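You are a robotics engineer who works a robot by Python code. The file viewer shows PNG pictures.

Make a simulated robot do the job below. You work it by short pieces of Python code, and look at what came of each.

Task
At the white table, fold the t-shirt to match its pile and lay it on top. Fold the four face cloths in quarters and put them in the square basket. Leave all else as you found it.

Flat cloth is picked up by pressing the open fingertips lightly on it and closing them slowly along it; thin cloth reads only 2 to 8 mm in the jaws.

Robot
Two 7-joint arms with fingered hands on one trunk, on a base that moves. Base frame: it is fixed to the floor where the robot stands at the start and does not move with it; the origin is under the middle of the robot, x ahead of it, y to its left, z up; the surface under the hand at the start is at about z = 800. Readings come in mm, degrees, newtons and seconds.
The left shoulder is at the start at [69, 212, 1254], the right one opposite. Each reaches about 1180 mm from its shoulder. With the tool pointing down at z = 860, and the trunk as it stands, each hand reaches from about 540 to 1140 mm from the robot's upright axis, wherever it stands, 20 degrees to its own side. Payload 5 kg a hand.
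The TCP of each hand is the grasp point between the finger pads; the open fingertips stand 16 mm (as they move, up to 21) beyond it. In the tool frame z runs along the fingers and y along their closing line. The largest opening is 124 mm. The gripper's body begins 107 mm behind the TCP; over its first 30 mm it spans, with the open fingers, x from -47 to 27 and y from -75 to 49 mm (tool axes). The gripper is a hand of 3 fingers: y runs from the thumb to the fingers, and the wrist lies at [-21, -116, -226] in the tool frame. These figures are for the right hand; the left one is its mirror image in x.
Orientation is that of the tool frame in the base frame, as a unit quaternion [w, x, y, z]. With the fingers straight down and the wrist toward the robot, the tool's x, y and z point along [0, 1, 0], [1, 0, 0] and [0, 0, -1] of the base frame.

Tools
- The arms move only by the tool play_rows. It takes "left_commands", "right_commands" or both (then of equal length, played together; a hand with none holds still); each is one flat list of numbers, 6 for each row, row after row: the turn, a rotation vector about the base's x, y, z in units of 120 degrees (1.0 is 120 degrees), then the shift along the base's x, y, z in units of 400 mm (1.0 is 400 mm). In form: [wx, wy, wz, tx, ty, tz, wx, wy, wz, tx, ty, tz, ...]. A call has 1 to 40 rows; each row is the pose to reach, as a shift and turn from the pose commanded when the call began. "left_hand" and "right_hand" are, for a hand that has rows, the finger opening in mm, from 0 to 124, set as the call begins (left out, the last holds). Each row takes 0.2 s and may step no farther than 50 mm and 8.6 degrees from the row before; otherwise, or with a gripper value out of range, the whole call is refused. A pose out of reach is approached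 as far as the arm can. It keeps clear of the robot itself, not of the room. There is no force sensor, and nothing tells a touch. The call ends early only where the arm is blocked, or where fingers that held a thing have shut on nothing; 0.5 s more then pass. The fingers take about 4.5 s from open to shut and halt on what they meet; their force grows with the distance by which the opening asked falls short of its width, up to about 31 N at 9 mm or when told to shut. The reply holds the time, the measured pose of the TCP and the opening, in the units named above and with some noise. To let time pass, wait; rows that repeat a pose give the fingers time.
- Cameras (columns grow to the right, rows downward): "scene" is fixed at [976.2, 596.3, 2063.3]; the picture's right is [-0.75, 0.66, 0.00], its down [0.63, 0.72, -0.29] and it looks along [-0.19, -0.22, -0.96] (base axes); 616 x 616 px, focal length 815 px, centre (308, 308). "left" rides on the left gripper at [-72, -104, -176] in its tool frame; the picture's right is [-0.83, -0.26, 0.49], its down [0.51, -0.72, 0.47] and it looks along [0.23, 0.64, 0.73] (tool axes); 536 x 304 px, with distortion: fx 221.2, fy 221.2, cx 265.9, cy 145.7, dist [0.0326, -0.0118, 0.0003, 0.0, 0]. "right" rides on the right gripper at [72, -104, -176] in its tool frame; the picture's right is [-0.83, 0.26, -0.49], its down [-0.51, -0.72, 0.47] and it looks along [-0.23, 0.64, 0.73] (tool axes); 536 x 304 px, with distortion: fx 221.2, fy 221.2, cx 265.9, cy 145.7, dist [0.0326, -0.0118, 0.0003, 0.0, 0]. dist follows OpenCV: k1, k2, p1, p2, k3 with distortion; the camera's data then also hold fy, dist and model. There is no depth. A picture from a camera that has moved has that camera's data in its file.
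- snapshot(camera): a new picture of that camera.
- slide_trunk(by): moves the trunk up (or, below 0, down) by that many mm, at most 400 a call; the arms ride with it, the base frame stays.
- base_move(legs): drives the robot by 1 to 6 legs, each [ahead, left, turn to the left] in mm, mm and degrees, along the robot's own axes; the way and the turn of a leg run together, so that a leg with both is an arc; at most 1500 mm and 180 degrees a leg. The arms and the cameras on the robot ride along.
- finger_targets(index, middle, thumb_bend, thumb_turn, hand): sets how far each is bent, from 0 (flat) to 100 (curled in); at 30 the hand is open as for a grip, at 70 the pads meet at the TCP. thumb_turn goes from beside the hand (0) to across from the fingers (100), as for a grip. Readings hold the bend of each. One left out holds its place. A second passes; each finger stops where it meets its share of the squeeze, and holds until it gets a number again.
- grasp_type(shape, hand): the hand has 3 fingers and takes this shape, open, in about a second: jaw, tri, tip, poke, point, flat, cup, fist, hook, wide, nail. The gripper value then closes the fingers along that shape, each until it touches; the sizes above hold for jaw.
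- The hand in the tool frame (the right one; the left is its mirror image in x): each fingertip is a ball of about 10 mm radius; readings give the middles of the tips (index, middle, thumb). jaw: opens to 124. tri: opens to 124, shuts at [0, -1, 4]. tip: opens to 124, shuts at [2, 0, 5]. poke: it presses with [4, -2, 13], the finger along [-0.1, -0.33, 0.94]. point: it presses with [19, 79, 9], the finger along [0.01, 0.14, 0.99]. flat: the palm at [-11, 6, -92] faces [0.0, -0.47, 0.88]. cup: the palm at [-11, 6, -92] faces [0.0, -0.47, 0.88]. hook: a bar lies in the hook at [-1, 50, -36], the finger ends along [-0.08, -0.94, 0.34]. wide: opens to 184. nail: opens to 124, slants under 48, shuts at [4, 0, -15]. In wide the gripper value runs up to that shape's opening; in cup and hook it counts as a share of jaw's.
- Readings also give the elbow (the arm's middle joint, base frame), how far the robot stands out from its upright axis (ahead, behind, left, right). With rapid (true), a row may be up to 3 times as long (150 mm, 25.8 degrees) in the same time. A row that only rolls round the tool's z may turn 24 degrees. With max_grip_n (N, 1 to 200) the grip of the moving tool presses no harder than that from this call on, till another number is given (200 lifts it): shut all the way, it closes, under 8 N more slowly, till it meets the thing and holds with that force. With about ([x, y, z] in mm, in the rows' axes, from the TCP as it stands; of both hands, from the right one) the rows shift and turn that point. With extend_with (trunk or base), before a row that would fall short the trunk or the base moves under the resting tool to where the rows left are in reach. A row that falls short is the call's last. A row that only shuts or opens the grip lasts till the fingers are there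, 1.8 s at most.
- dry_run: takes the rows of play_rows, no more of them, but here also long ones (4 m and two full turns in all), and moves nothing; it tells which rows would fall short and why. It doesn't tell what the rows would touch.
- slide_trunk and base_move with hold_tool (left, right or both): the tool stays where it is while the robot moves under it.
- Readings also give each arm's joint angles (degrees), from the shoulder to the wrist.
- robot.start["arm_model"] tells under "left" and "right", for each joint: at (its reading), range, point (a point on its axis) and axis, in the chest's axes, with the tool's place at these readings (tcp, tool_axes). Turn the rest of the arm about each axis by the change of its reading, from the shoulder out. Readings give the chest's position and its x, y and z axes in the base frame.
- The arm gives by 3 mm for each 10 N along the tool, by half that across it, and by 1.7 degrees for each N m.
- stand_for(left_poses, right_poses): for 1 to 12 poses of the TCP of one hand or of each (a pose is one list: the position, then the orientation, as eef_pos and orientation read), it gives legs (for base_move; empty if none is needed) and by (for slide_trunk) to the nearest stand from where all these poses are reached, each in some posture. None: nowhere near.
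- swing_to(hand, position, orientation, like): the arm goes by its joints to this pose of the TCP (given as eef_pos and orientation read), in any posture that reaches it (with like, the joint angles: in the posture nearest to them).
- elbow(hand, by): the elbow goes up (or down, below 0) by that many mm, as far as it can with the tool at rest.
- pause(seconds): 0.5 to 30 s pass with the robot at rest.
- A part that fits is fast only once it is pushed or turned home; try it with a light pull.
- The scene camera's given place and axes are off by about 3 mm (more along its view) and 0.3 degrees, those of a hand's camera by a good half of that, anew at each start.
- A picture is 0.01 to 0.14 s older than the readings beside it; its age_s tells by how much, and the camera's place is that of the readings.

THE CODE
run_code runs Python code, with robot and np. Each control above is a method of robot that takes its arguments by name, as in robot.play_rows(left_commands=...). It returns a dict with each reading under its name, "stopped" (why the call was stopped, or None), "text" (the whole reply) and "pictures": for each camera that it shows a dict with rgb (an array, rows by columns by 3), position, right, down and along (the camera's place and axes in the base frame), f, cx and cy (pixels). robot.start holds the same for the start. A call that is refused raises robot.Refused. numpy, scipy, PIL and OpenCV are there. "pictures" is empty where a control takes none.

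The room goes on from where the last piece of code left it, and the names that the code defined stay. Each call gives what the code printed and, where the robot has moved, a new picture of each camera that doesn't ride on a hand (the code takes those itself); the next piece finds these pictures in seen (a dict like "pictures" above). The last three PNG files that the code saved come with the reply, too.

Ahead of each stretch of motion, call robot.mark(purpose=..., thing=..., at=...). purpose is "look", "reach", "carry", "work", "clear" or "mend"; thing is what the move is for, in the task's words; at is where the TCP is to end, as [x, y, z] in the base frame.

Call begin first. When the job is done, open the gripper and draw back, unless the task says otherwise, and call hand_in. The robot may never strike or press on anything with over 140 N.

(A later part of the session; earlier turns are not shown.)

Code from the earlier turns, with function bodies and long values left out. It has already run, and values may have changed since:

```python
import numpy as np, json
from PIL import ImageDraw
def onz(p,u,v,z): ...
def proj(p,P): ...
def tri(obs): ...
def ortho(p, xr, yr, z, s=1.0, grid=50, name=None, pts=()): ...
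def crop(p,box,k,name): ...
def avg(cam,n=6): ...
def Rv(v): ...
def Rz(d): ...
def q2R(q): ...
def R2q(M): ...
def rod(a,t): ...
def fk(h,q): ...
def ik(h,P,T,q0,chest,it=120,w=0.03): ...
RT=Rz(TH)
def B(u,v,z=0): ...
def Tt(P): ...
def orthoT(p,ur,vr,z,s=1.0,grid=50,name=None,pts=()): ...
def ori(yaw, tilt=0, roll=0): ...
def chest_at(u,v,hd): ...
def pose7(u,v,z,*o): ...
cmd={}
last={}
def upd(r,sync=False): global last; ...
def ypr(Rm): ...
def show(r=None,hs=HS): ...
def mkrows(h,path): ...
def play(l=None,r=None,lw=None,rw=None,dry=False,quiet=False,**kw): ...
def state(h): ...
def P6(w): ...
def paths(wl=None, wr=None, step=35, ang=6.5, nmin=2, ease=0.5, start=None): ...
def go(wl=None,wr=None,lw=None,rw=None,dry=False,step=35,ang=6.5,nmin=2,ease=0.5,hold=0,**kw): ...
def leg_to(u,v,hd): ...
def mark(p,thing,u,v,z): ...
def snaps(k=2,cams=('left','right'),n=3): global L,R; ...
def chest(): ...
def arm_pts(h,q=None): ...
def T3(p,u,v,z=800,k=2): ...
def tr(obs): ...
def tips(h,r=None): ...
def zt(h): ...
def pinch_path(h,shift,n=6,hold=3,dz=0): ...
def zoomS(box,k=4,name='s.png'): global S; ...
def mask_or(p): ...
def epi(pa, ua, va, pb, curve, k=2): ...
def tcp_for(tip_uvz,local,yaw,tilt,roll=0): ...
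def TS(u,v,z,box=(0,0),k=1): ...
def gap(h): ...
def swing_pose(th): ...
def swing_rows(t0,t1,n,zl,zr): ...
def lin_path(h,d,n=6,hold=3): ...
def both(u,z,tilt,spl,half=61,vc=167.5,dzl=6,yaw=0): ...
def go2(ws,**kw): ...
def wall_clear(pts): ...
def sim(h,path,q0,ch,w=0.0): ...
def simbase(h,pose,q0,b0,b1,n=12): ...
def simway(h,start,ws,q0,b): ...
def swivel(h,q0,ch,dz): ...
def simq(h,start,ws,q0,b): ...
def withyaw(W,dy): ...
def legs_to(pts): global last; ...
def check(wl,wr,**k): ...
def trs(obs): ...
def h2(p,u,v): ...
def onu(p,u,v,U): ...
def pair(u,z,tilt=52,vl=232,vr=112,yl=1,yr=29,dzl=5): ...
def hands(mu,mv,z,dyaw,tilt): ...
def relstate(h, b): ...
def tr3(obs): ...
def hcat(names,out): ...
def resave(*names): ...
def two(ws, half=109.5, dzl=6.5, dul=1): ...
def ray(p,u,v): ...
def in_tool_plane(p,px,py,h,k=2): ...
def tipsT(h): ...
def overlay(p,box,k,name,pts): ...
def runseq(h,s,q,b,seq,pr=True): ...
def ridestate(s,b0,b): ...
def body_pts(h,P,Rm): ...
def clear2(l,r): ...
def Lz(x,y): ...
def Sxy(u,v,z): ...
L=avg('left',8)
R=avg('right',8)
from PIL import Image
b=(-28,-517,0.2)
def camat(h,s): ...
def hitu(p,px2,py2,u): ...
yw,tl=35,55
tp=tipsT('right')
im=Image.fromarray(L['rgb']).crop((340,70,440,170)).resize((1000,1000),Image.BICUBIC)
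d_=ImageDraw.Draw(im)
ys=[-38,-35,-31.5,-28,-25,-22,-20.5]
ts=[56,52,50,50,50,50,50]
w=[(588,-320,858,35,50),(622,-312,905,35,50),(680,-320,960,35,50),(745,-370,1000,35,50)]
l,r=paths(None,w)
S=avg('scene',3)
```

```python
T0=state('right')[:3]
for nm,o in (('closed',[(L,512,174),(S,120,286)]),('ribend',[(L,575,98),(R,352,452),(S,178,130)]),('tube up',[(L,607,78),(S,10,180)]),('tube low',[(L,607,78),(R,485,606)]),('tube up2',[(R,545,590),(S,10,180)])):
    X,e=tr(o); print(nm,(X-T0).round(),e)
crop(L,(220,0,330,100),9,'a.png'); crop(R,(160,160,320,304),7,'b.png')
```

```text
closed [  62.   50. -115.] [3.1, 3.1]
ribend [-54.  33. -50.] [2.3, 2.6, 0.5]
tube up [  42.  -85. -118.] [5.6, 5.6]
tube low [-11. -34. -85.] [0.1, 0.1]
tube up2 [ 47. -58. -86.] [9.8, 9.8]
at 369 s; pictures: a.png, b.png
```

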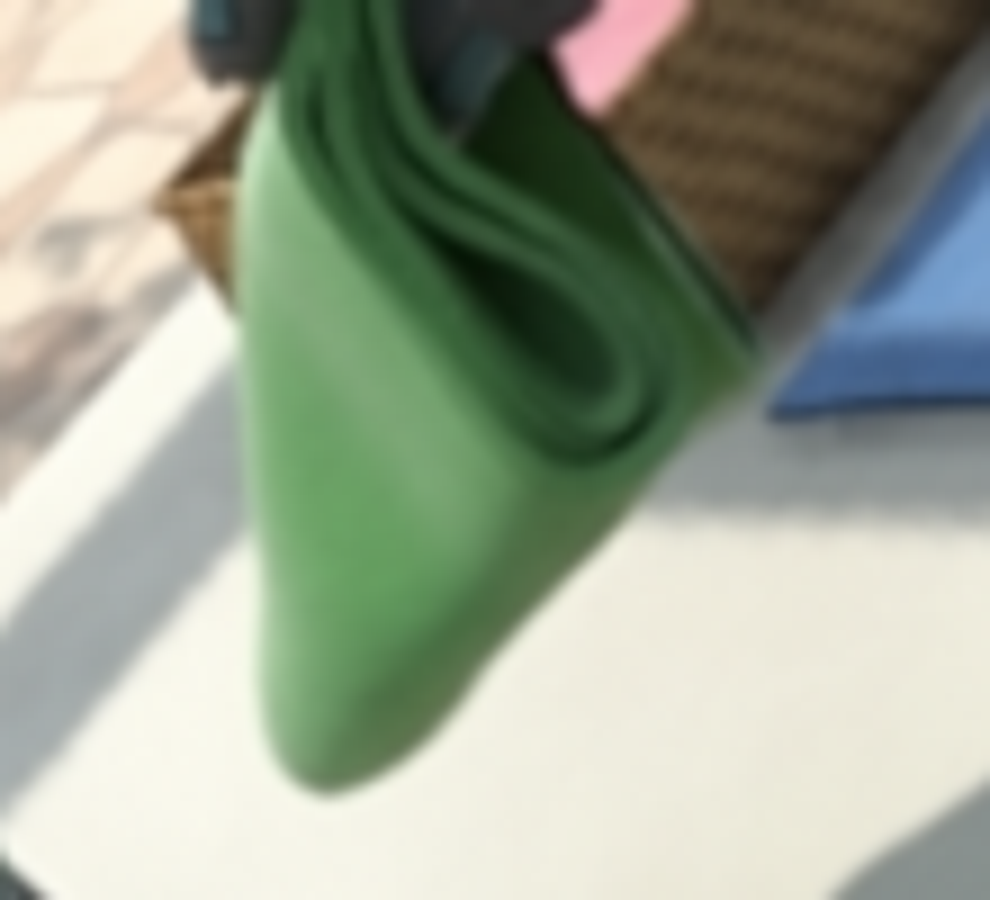

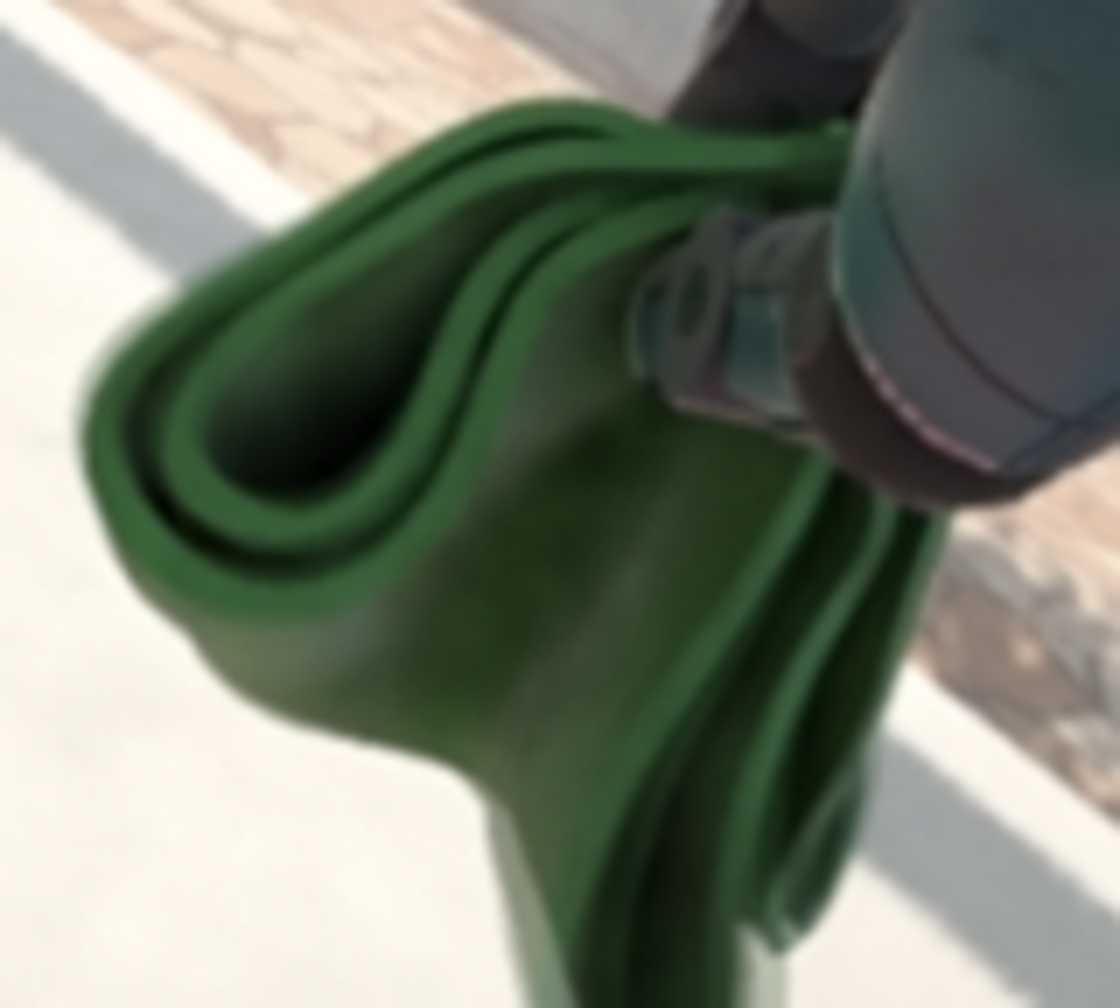

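```python
def pitched(yaw,alpha):
    Rm=RT@Rv([0,np.radians(alpha),0])@RT.T@ori(yaw,90,0); return list(ypr(Rm).round(1))
for a in (40,50,60,70): print(a,pitched(35,a))
pts=[(922,-555,878),(1132,-555,878),(1132,-772,878),(922,-772,878),(1095,-737,830),(1000,-660,850)]
wr1=[(850,-480,1015,36,50),(980,-630,1020,39,51),(1070,-708,1010,40,52),(1076,-712,965,40,52)]
wr2=[(1077,-712,925,40,52),(1040,-712,915,30,47,8),(1000,-713,900,15,38,20),(972,-714,880,5,30,28)]
runseq('right',state('right'),np.array(last['right_joint angles']),b,[wr1,wr2]);
for s in [(800,-440,990,-10,0),(850,-450,990,-20,0),(880,-460,990,-25,-5),(820,-480,1000,-5,0),(900,-450,1000,-35,-5)]:
    p=camat('left',s); print(s,[(proj(p,B(*q))*2).round().astype(int).tolist() for q in pts])
    _,r=paths(None,wr1[1:]+wr2,start={'right':np.r_[wr1[1],0]+1}); print('  clear',clear2([P6(np.r_[s,0])],r))
    runseq('left',state('left'),np.array(last['left_joint angles']),b,[[s]])
```

```text
40 [np.float64(0.0), np.float64(50.0), np.float64(35.0)]
50 [np.float64(0.0), np.float64(40.0), np.float64(35.0)]
60 [np.float64(0.0), np.float64(30.0), np.float64(35.0)]
70 [np.float64(0.0), np.float64(20.0), np.float64(35.0)]
   right [1076, -712, 965, 40, 52] [92.0, 24.0, -61.0, 33.0, -18.0, 36.0, 78.0] {'err': 0.0, 'j4': 109, 'j6': (-39, 35), 'j2': 24} [463.0, -894.0, 1091.0]
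   right [972, -714, 880, 5, 30, 28] [97.0, 42.0, -91.0, 68.0, -9.0, 0.0, 116.0] {'err': 0.0, 'j4': 68, 'j6': (0, 39), 'j2': 20} [402.0, -1019.0, 1128.0]
(800, -440, 990, -10, 0) [[646, 230], [540, 132], [697, -5], [880, 44], [702, 66], [697, 133]]
  clear 171
   left [800, -440, 990, -10, 0] [103.0, 37.0, -76.0, 99.0, 52.0, -73.0, 52.0] {'err': 0.0, 'j4': 121, 'j6': (-72, -41), 'j2': 37} [435.0, -39.0, 1169.0]
(850, -450, 990, -20, 0) [[645, 273], [511, 182], [648, 37], [843, 68], [662, 102], [673, 167]]
  clear 136
   left [850, -450, 990, -20, 0] [104.0, 34.0, -77.0, 88.0, 59.0, -65.0, 36.0] {'err': 0.0, 'j4': 120, 'j6': (-64, -41), 'j2': 33} [451.0, -64.0, 1176.0]
(880, -460, 990, -25, -5) [[645, 287], [486, 192], [616, 30], [825, 61], [635, 98], [657, 169]]
  clear 111
   left [880, -460, 990, -25, -5] [106.0, 28.0, -78.0, 77.0, 68.0, -66.0, 24.0] {'err': 0.0, 'j4': 120, 'j6': (-65, -41), 'j2': 28} [475.0, -104.0, 1189.0]
(820, -480, 1000, -5, 0) [[638, 280], [545, 156], [718, 22], [899, 104], [718, 97], [703, 174]]
  clear 127
   left [820, -480, 1000, -5, 0] [104.0, 31.0, -77.0, 94.0, 49.0, -77.0, 57.0] {'err': 0.0, 'j4': 121, 'j6': (-76, -41), 'j2': 31} [461.0, -83.0, 1173.0]
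(900, -450, 1000, -35, -5) [[654, 289], [475, 223], [577, 60], [780, 63], [604, 119], [640, 179]]
  clear 110
   left [900, -450, 1000, -35, -5] [108.0, 27.0, -77.0, 70.0, 76.0, -64.0, 7.0] {'err': 0.0, 'j4': 119, 'j6': (-63, -41), 'j2': 27} [480.0, -114.0, 1198.0]
at 369 s; pictures: none, as the robot has not moved
```

```python
wl=[(600,-168,936,-32,5),(680,-250,975,-25,2),(800,-410,992,-15,-2),(840,-465,995,-12,-3)]
check(wl,wr1); l,r=paths(wl,wr1,step=30); print(clear2(l,r))
d=go(wl,wr1,dry=True,step=30)
if 'every row is in reach' in d['text']:
    x=go(wl,wr1,step=30)
    print(gap('right'))
    snaps()
    crop(L,(250,0,470,150),5,'a.png')
```

```text
left 18 err 0.0 wall 420 j4 120.0 q [105.  31. -78.  87.  57. -71.  45.] elb [ 458.  -86. 1184.]
right 18 err 0.0 wall 1212 j4 109.0 q [ 93.  23. -61.  30. -18.  37.  77.] elb [ 464. -885. 1096.]
cams 301
188
every row is in reach
left fingertips at the last pose, as now bent (base frame): [[959.0, -281.0, 988.0], [959.0, -257.0, 988.0], [882.0, -273.0, 993.0]]
right fingertips at the last pose, as now bent (base frame): [[1207.0, -451.0, 970.0], [1224.0, -464.0, 970.0], [1202.0, -469.0, 950.0]]
t 374.9 stopped None robot [ -28. -517.] 0.2 chest z 1264.2
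  left [ 841.1 -465.4  994.9] [-12.3  -3.3  -0.2] err [ 1.1 -0.4 -0.1] w 56.0 bend [52.0, 52.0, 52.0, 100.0] 
     tips [[-8.2, 38.5, 4.9], [15.8, 38.2, 4.9], [-0.3, -39.0, 3.8]] q [106.  32. -78.  87.  58. -71.  45.]
  right [1077.2 -713.1  964.6] [39.4 52.   0.4] err [ 1.2 -1.1 -0.4] w 1.4 bend [69.0, 70.0, 67.0, 100.0] 
     tips [[5.5, 10.0, 5.8], [-16.1, 9.8, 5.0], [-0.3, -15.7, 4.5]] q [ 93.  23. -63.  30. -15.  36.  76.]
[26.4 30. ]
at 375 s; pictures: scene, left.png, right.png, a.png
```

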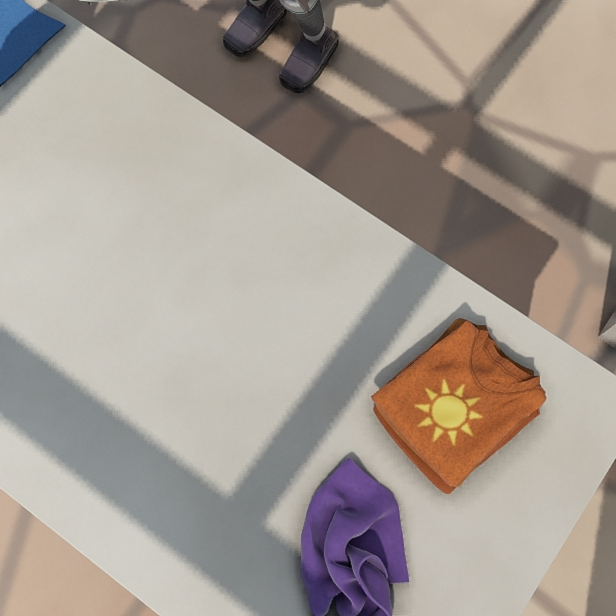

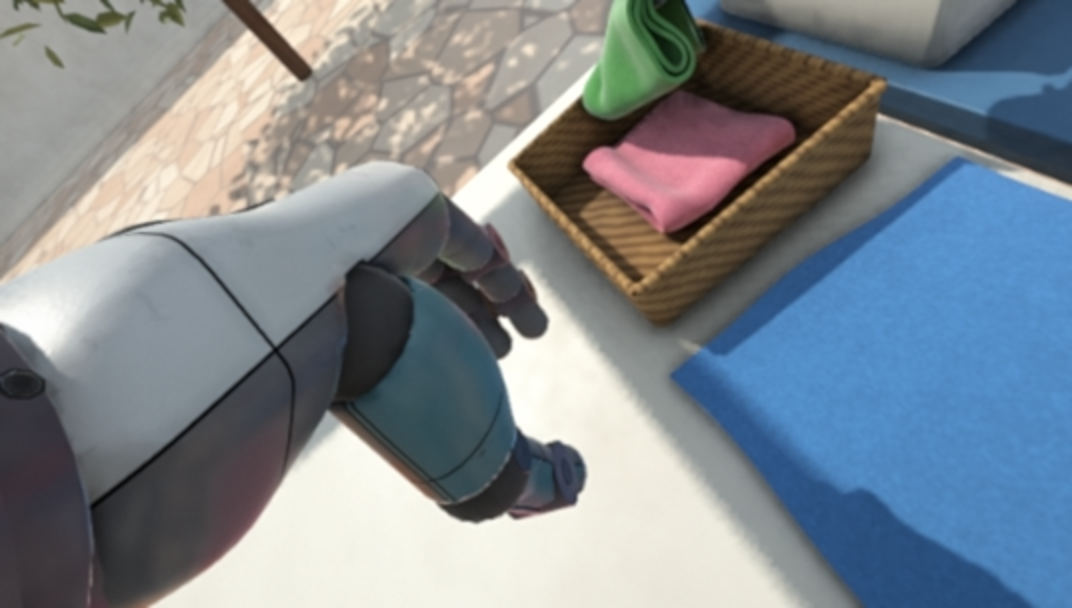

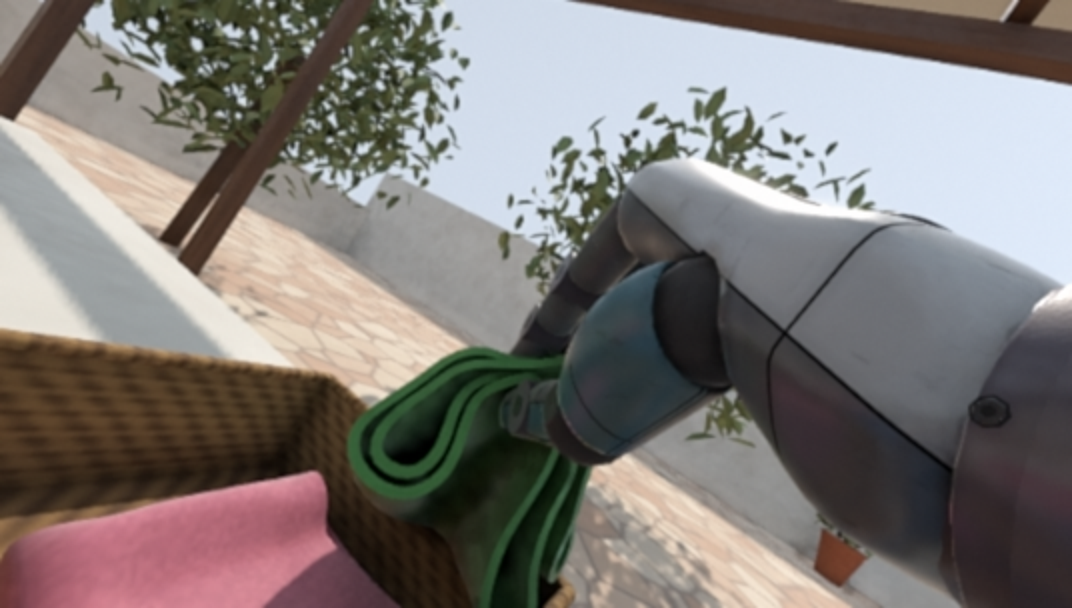

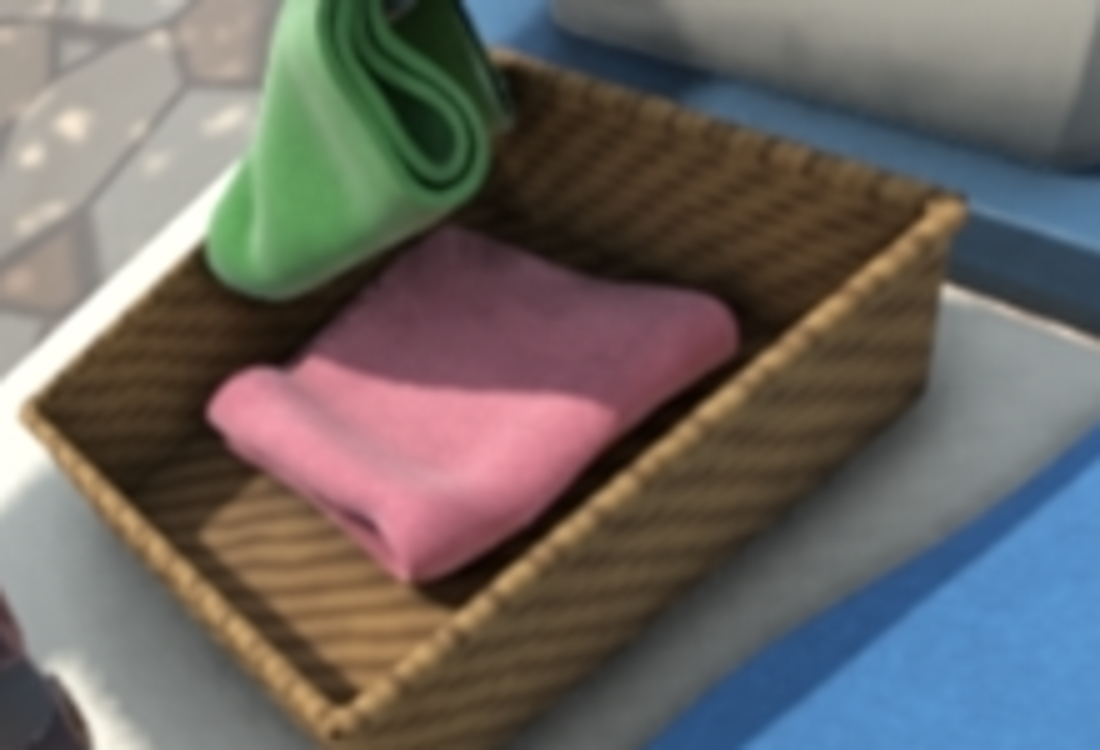

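```python
for z in (760,780,800): print(z,T3(L,940,66,z),T3(L,725,15,z),T3(L,1072,150,z),T3(L,890,85,z))
for s in [(1076,-712,965,40,52,0),(1077,-712,925,40,52,0),(1074,-712,925,34,46,0),(1040,-712,915,30,47,8),(1000,-713,900,15,38,20),(972,-714,880,5,30,28)]:
    P,Rm=P6(np.array(s,float)); print(s,'wrist',Tt(P+Rm@[-21,-116,-226]).round(),'body',Tt(P+Rm@[-20,-75,-130]).round(),'thumb',Tt(P+Rm@[0,-55,-55]).round(),'cam',Tt(P+Rm@[72,-104,-176]).round())
print(Tt(np.array(last['right_elbow'])).round())
```

```text
760 [ 959.3 -904.1  760. ] [1220. -890.  760.] [ 830.9 -867.1  760. ] [ 978.2 -869.9  760. ]
780 [ 948.4 -885.5  780. ] [1196.7 -872.1  780. ] [ 826.1 -850.3  780. ] [ 966.4 -853.   780. ]
800 [ 937.5 -866.9  800. ] [1173.3 -854.2  800. ] [ 821.4 -833.4  800. ] [ 954.7 -836.   800. ]
(1076, -712, 965, 40, 52, 0) wrist [ 898. -888. 1013.] body [ 975. -823.  986.] thumb [1017. -762.  956.] cam [ 874. -787.  991.]
(1077, -712, 925, 40, 52, 0) wrist [ 899. -888.  973.] body [ 976. -823.  946.] thumb [1018. -762.  916.] cam [ 875. -787.  951.]
(1074, -712, 925, 34, 46, 0) wrist [ 884. -865.  999.] body [ 964. -810.  961.] thumb [1010. -755.  924.] cam [ 869. -764.  972.]
(1040, -712, 915, 30, 47, 8) wrist [ 858. -878.  981.] body [ 935. -816.  946.] thumb [ 977. -757.  912.] cam [ 838. -774.  965.]
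(1000, -713, 900, 15, 38, 20) wrist [ 815. -863.  990.] body [ 891. -808.  945.] thumb [ 932. -751.  907.] cam [ 806. -757.  986.]
(972, -714, 880, 5, 30, 28) wrist [ 788. -855.  986.] body [ 862. -803.  934.] thumb [ 903. -746.  895.] cam [ 790. -749.  992.]
[ 464. -886. 1098.]
at 375 s; pictures: none, as the robot has not moved
```

```python
pA=camat('left',(1091.6,-682.7,985.6,-3.5,52,0.3)); pB=camat('left',(1006.1,-662.9,884.2,-3.2,29.2,0.2)); pC=camat('left',(740.7,-425.5,975.2,-1.1,52.1,0.3))
pR=camat('right',(701.5,-826.1,1000.3,0.1,5.1,0))
print('far-left rim',tr([(pA,866,331),(pB,720,113),(pC,924,180),(pR,586,148)]))
X=tr([(pA,866,331),(pB,720,113),(pC,924,180),(pR,586,148)])[0]
print('rim pts',T3(pR,520,300,X[2]),T3(pR,545,240,X[2]),T3(pB,1070,98,X[2]),T3(pA,1070,372,X[2]))
print('blue table',tr([(pA,846,437),(pB,702,212),(pR,548,162)]))
```

```text
far-left rim (array([1182.3, -851.7,  901.2]), [3.2, 2.1, 8.6, 9.0])
rim pts [ 844.4 -834.9  901.2] [ 936.  -838.8  901.2] [ 959.3 -859.5  901.2] [1069.5 -858.7  901.2]
blue table (array([1251.6, -828.2,  810.7]), [5.9, 2.8, 8.3])
at 375 s; pictures: none, as the robot has not moved
```

```python
wr=[(1078,-711,945,36,47),(1075,-710,926,33,45,2),(1050,-710,917,26,43,10),(1022,-711,908,17,38,19)]
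x=go(None,wr,step=14,ang=5)
print(gap('right'))
snaps()
crop(L,(250,0,470,150),5,'a.png')
```

```text
t 377.3 stopped None robot [ -28. -517.] 0.2 chest z 1264.2
  right [1022.6 -711.4  908.1] [16.9 38.  19.3] err [ 0.6 -0.4  0.1] w 0.8 bend [70.0, 70.0, 67.0, 100.0] 
     tips [[5.7, 8.4, 4.7], [-15.9, 9.8, 5.0], [-1.8, -16.5, 3.7]] q [ 94.  35. -80.  54. -14.  13. 103.]
[26.  29.9]
at 377 s; pictures: scene, left.png, right.png, a.png
```

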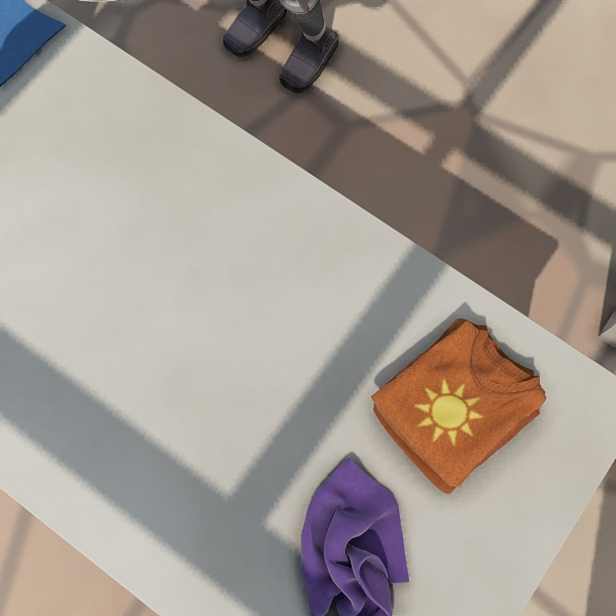

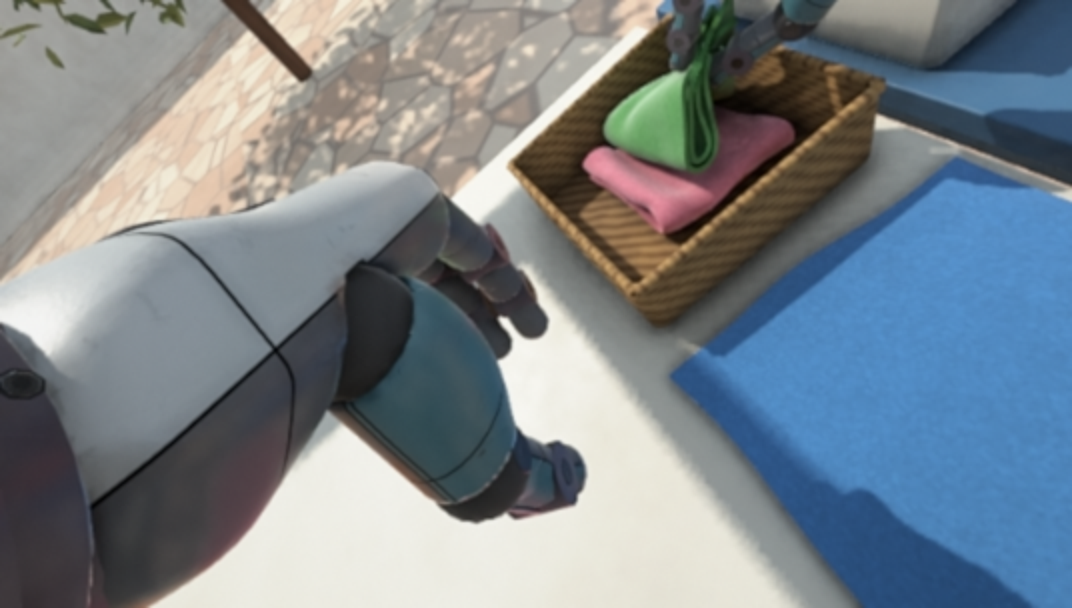

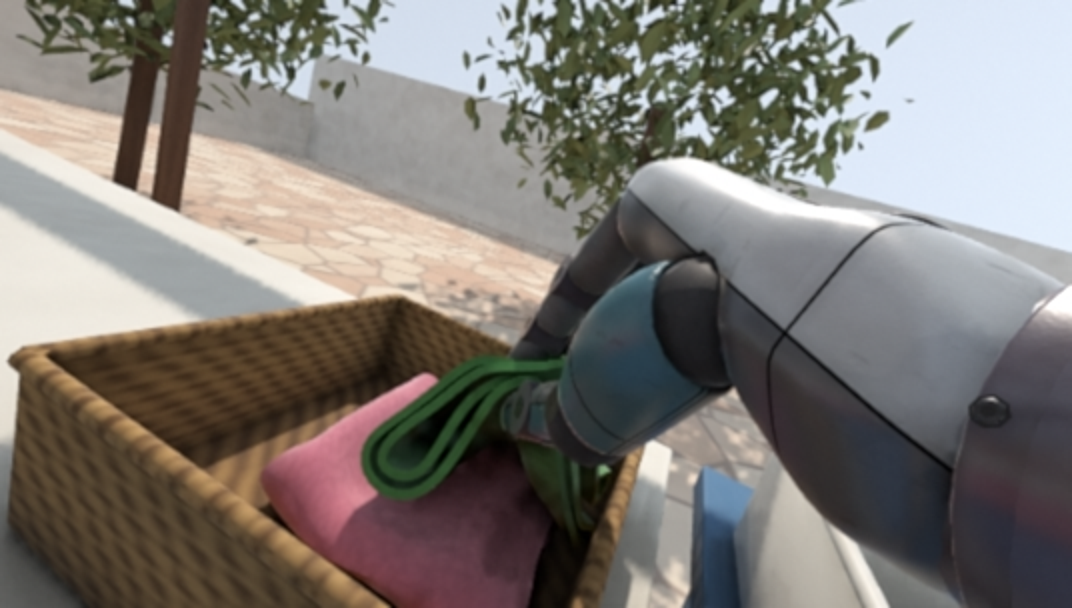

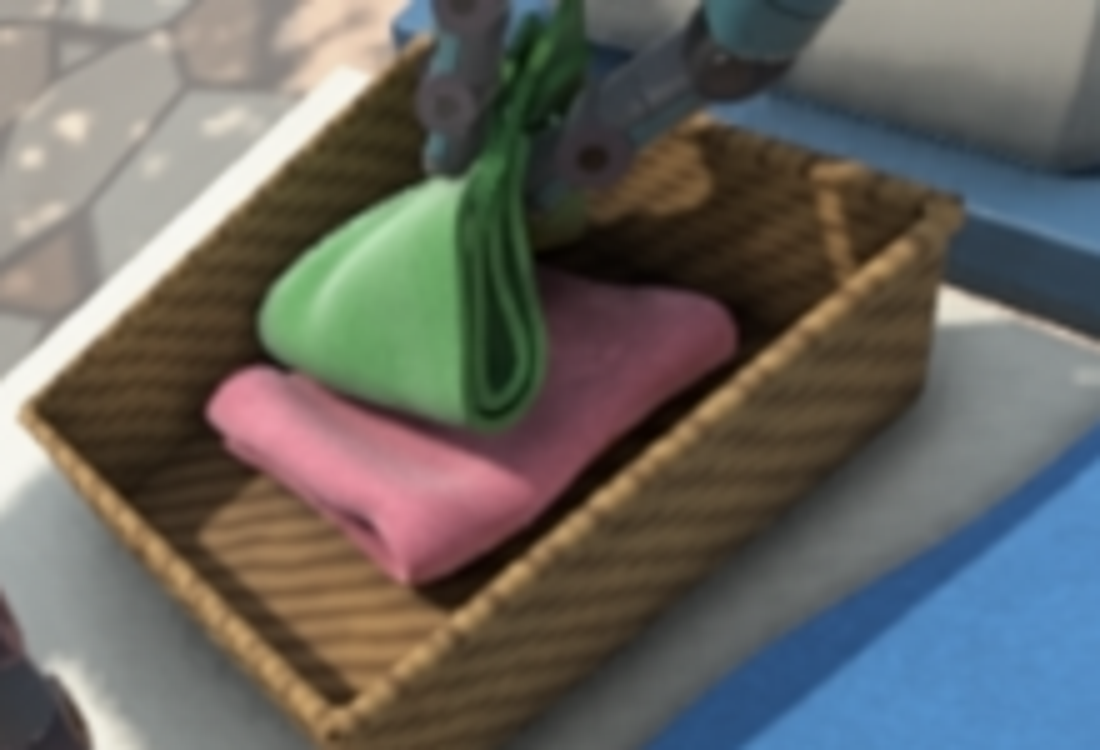

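```python
print('rib end',tr([(L,702,168),(R,392,492)]))
print('closed',[T3(L,604,130,z) for z in (830,845,860)])
print('tube low',[T3(R,575,530,z) for z in (810,820,830,840)])
print('tube up',[T3(R,608,472,z) for z in (820,840,860)])
crop(R,(160,150,350,304),6,'a.png')
```

```text
rib end (array([ 992.8, -669.3,  838.7]), [1.0, 1.0])
closed [array([1131.4, -649.8,  830. ]), array([1114.2, -644.1,  845. ]), array([1096.9, -638.3,  860. ])]
tube low [array([1077.6, -751.8,  810. ]), array([1064. , -752.2,  820. ]), array([1050.4, -752.6,  830. ]), array([1036.8, -753. ,  840. ])]
tube up [array([1140.1, -756.4,  820. ]), array([1104.2, -756.7,  840. ]), array([1068.3, -757.1,  860. ])]
at 377 s; pictures: a.png
```

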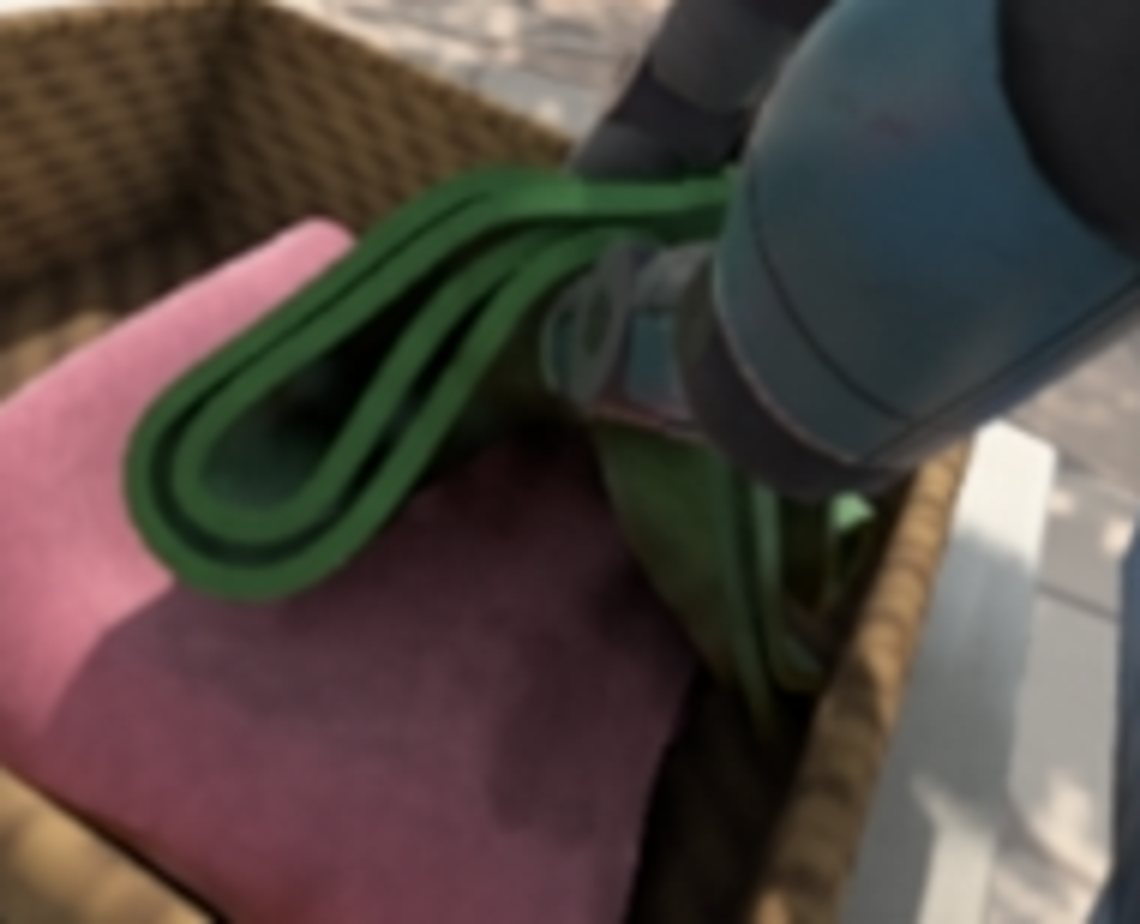

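```python
wr=[(1005,-685,911,10,36,26),(992,-680,903,8,34,27),(985,-692,889,10,30,24),(979,-712,878,16,25,17),(976,-722,872,22,21,10)]
check(None,wr)
x=go(None,wr,step=10,ang=5)
print(gap('right'),tipsT('right').round(1))
snaps()
crop(L,(250,0,470,150),5,'a.png')
```

```text
right 7 err 0.0 wall 1348 j4 64.0 q [ 116.   34. -123.   62.   -8.    7.  121.] elb [ 452. -973. 1236.]
t 380.1 stopped None robot [ -28. -517.] 0.2 chest z 1264.2
  right [ 977.4 -723.1  871.6] [21.8 21.2 10.3] err [ 1.4 -1.1 -0.4] w 0.1 bend [70.0, 70.0, 67.0, 100.0] 
     tips [[8.4, 8.6, 5.3], [-15.9, 9.8, 5.0], [-0.5, -17.3, 4.6]] q [ 115.   34. -122.   62.   -6.    8.  120.]
[27.4 31.2] [[ 982.6 -711.1  871.2]
 [ 993.9 -732.4  867.9]
 [ 963.8 -728.1  861. ]]
at 381 s; pictures: scene, left.png, right.png, a.png
```

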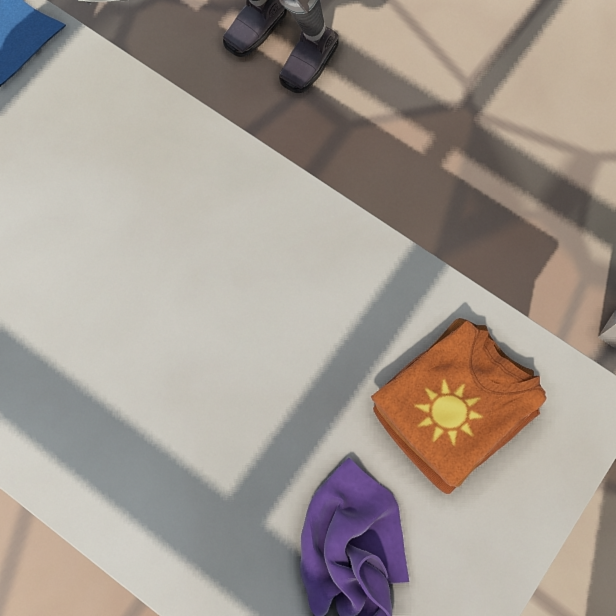

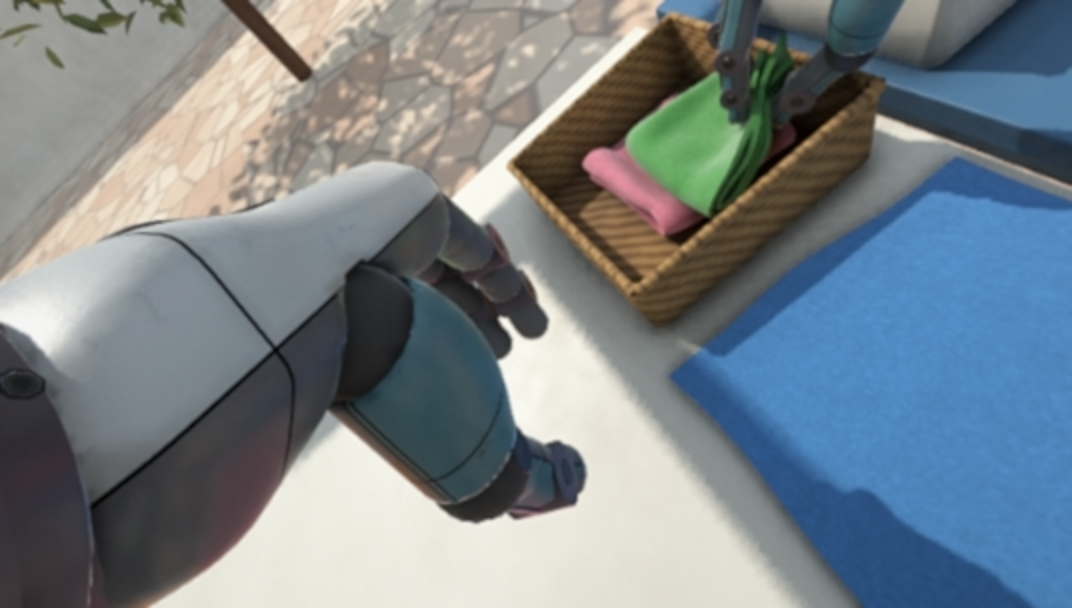

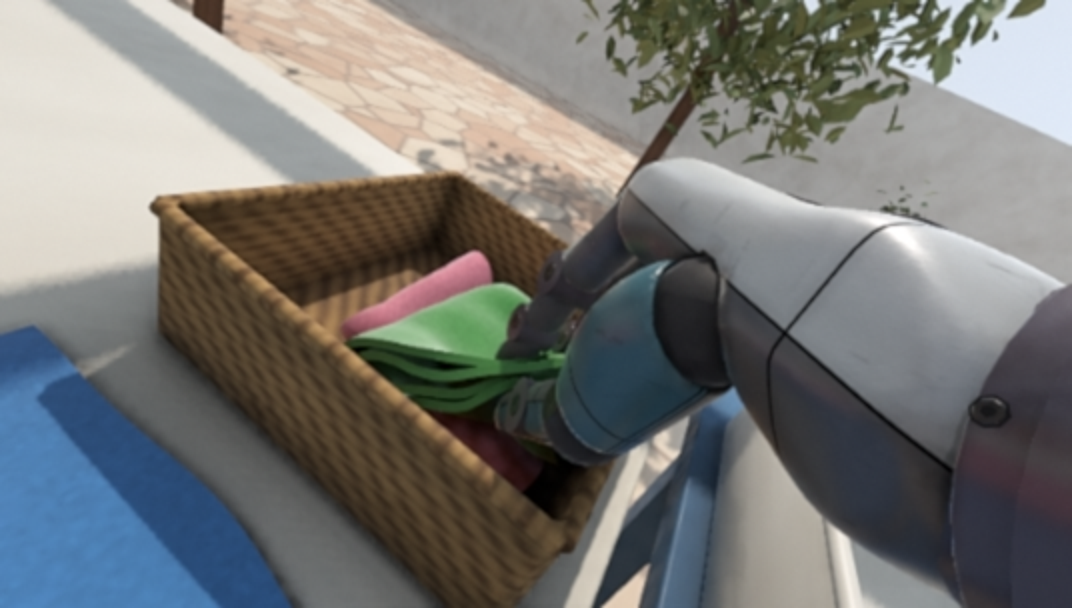

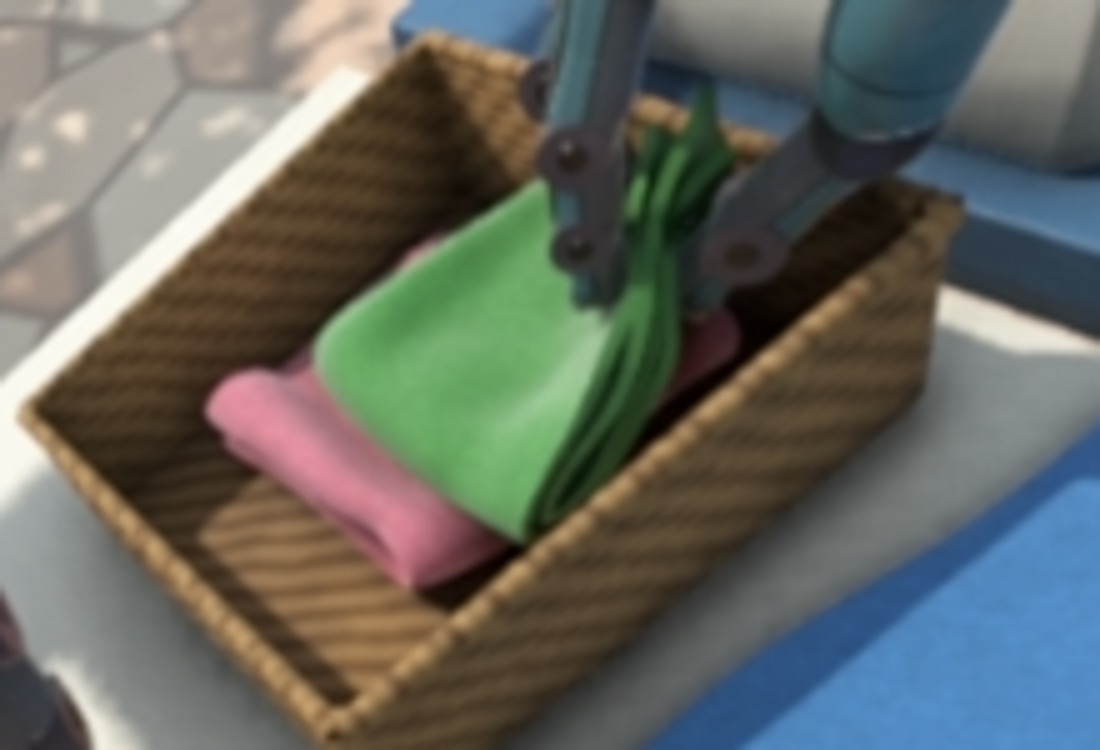

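```python
mark('clear','green face cloth',935,-752,915)
x=go(None,[(972,-725,876,28,14,5),(966,-730,880,33,9,0)],rw=36,step=4,ang=4,hold=1,quiet=True)
print(tipsT('right').round(1))
snaps()
crop(L,(250,0,470,150),5,'a.png')
```

```text
[[ 987.1 -708.6  879.4]
 [1000.4 -728.3  878.9]
 [ 943.7 -746.5  872.2]]
at 382 s; pictures: scene, left.png, right.png, a.png
```

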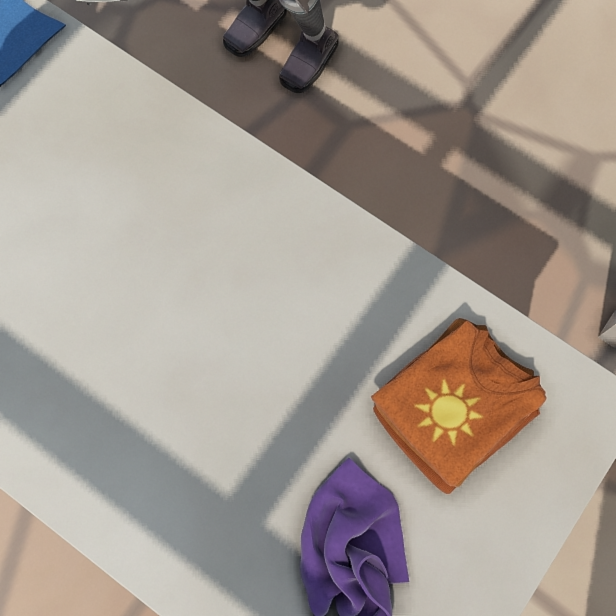

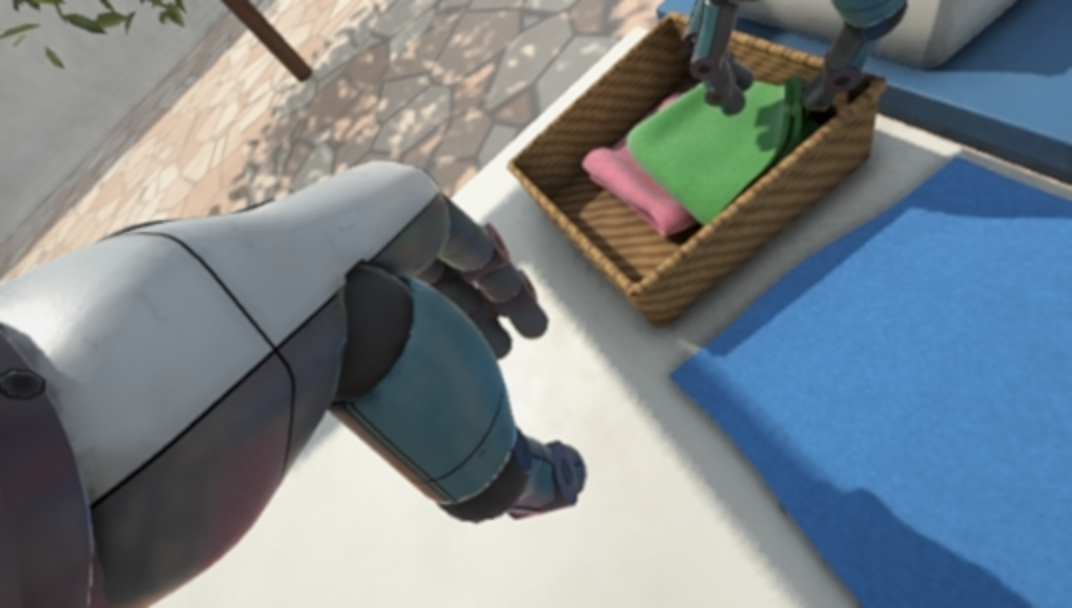

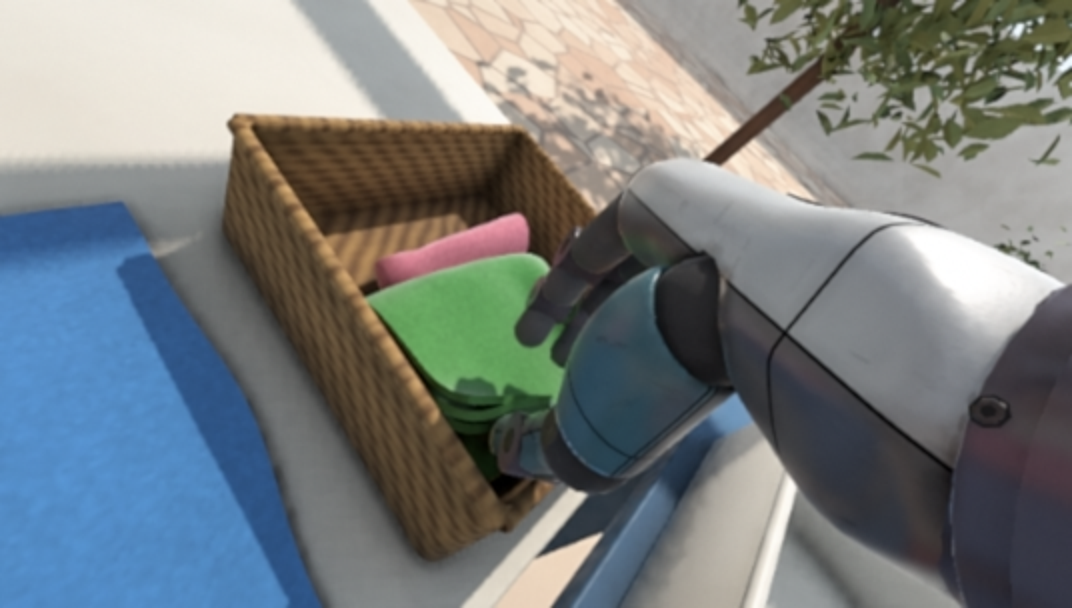

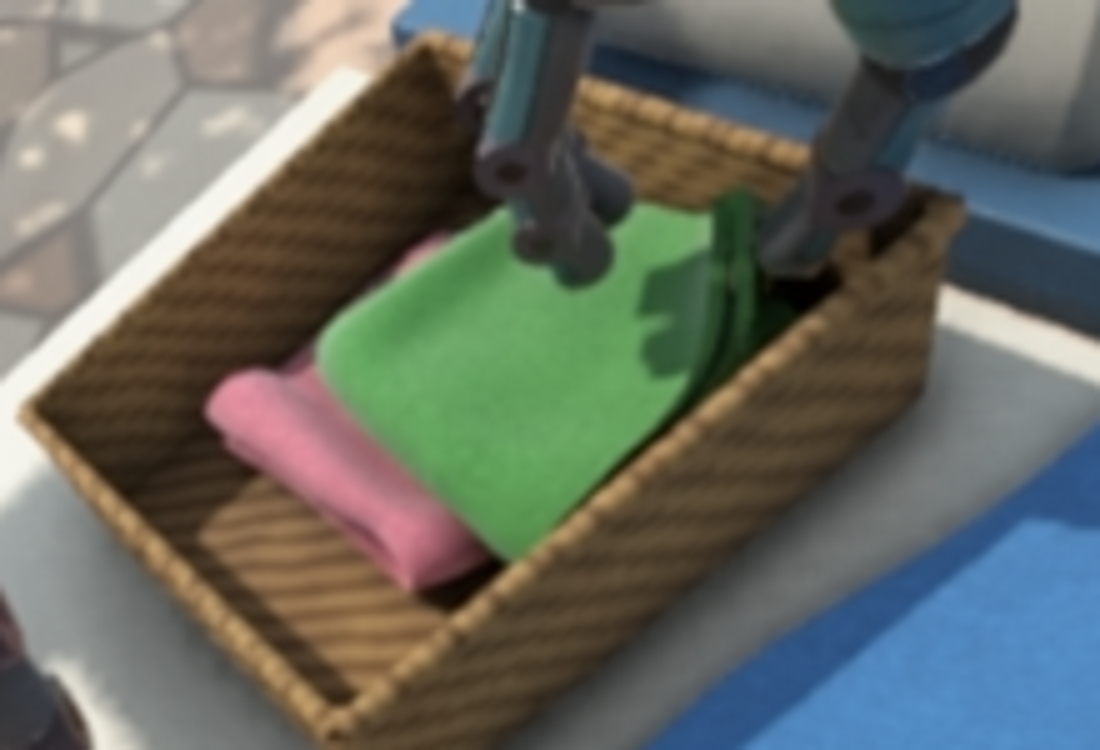

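```python
print('far-left',T3(L,671,377,807),T3(R,123,202,802),'far-right',T3(L,960,157,807))
pr=camat('right',(690.7,-770.6,965.4,25.2,5,-0.1))
print([T3(pr,*q,802) for q in ((48,248),(399,177),(297,606))])
pr=camat('right',(701.5,-826.1,1000.3,0.1,5.1,0)); print([T3(pr,*q,802) for q in ((182,159),(440,314))])
b=(-28,-517,0.2)
TH46=[0,-33.5,3.7]
for h,v0,v1 in (('left',-546,-408),('right',-764,-626)):
    pre=tcp_for((524,v1,775),TH46,0,56)
    seq=[[(700,v0,865,0,1)],[(700,v0,818,0,1),(648,v1,818,0,1)],[(646,v1,845,0,4),(600,v1,866,0,26),(545,v1,860,0,46),(515,v1,835,0,55),pre],[tcp_for((564,v1,779),TH46,0,62),tcp_for((570,v1,812),TH46,0,62)],[(600,v1,884,0,48),(690,v1,922,0,15),(780,v1,872,0,-18),(803,v1,835,0,-28)]]
    runseq(h,state(h),np.array(last[h+'_joint angles']),b,seq)
```

```text
far-left [ 871.  -521.7  807. ] [ 877.5 -523.4  802. ] far-right [ 864.2 -792.9  807. ]
[array([ 602.2, -511.6,  802. ]), array([ 872.2, -526.1,  802. ]), array([ 593.4, -777.9,  802. ])]
[array([ 873.4, -527.2,  802. ]), array([ 863.7, -790.7,  802. ])]
   left [700, -546, 865, 0, 1] [95.0, 29.0, -86.0, 107.0, 34.0, -82.0, 80.0] {'err': 0.0, 'j4': 107, 'j6': (-81, -71), 'j2': 28} [451.0, -101.0, 1104.0]
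   left [648, -408, 818, 0, 1] [91.0, 46.0, -88.0, 118.0, 29.0, -74.0, 80.0] {'err': 0.0, 'j4': 117, 'j6': (-80, -74), 'j2': 28} [364.0, 20.0, 1104.0]
   left [540.0, -408.0, 805.0, 0.0, 56.0, 0.0] [70.0, 47.0, -106.0, 125.0, -59.0, -92.0, 107.0] {'err': 0.0, 'j4': 135, 'j6': (-93, -75), 'j2': 47} [276.0, 27.0, 995.0]
   left [582.0, -408.0, 843.0, 0.0, 62.0, 0.0] [73.0, 47.0, -104.0, 123.0, -61.0, -91.0, 108.0] {'err': 0.0, 'j4': 122, 'j6': (-91, -90), 'j2': 45} [292.0, 25.0, 1007.0]
   left [803, -408, 835, 0, -28] [101.0, 28.0, -85.0, 72.0, 71.0, -78.0, 45.0] {'err': 0.0, 'j4': 132, 'j6': (-89, -73), 'j2': 28} [466.0, -108.0, 1142.0]
   right [700, -764, 865, 0, 1] [133.0, 53.0, -144.0, 96.0, -44.0, 5.0, 169.0] {'err': 85.9, 'j4': 95, 'j6': (5, 10), 'j2': 28} [345.0, -1094.0, 1316.0]
   right [648, -626, 818, 0, 1] [132.0, 32.0, -140.0, 118.0, 33.0, -54.0, 115.0] {'err': 89.8, 'j4': 118, 'j6': (-53, 2), 'j2': 32} [452.0, -961.0, 1345.0]
   right [540.0, -626.0, 805.0, 0.0, 56.0, 0.0] [94.0, 37.0, -135.0, 125.0, -47.0, -110.0, 121.0] {'err': 0.0, 'j4': 135, 'j6': (-111, -55), 'j2': 33} [402.0, -996.0, 1084.0]
   right [582.0, -626.0, 843.0, 0.0, 62.0, 0.0] [98.0, 38.0, -134.0, 123.0, -48.0, -109.0, 121.0] {'err': 0.0, 'j4': 123, 'j6': (-109, -109), 'j2': 36} [412.0, -997.0, 1107.0]
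   right [803, -626, 835, 0, -28] [119.0, 26.0, -117.0, 73.0, 94.0, -60.0, 47.0] {'err': 0.0, 'j4': 133, 'j6': (-106, -54), 'j2': 25} [489.0, -905.0, 1259.0]
at 382 s; pictures: none, as the robot has not moved
```

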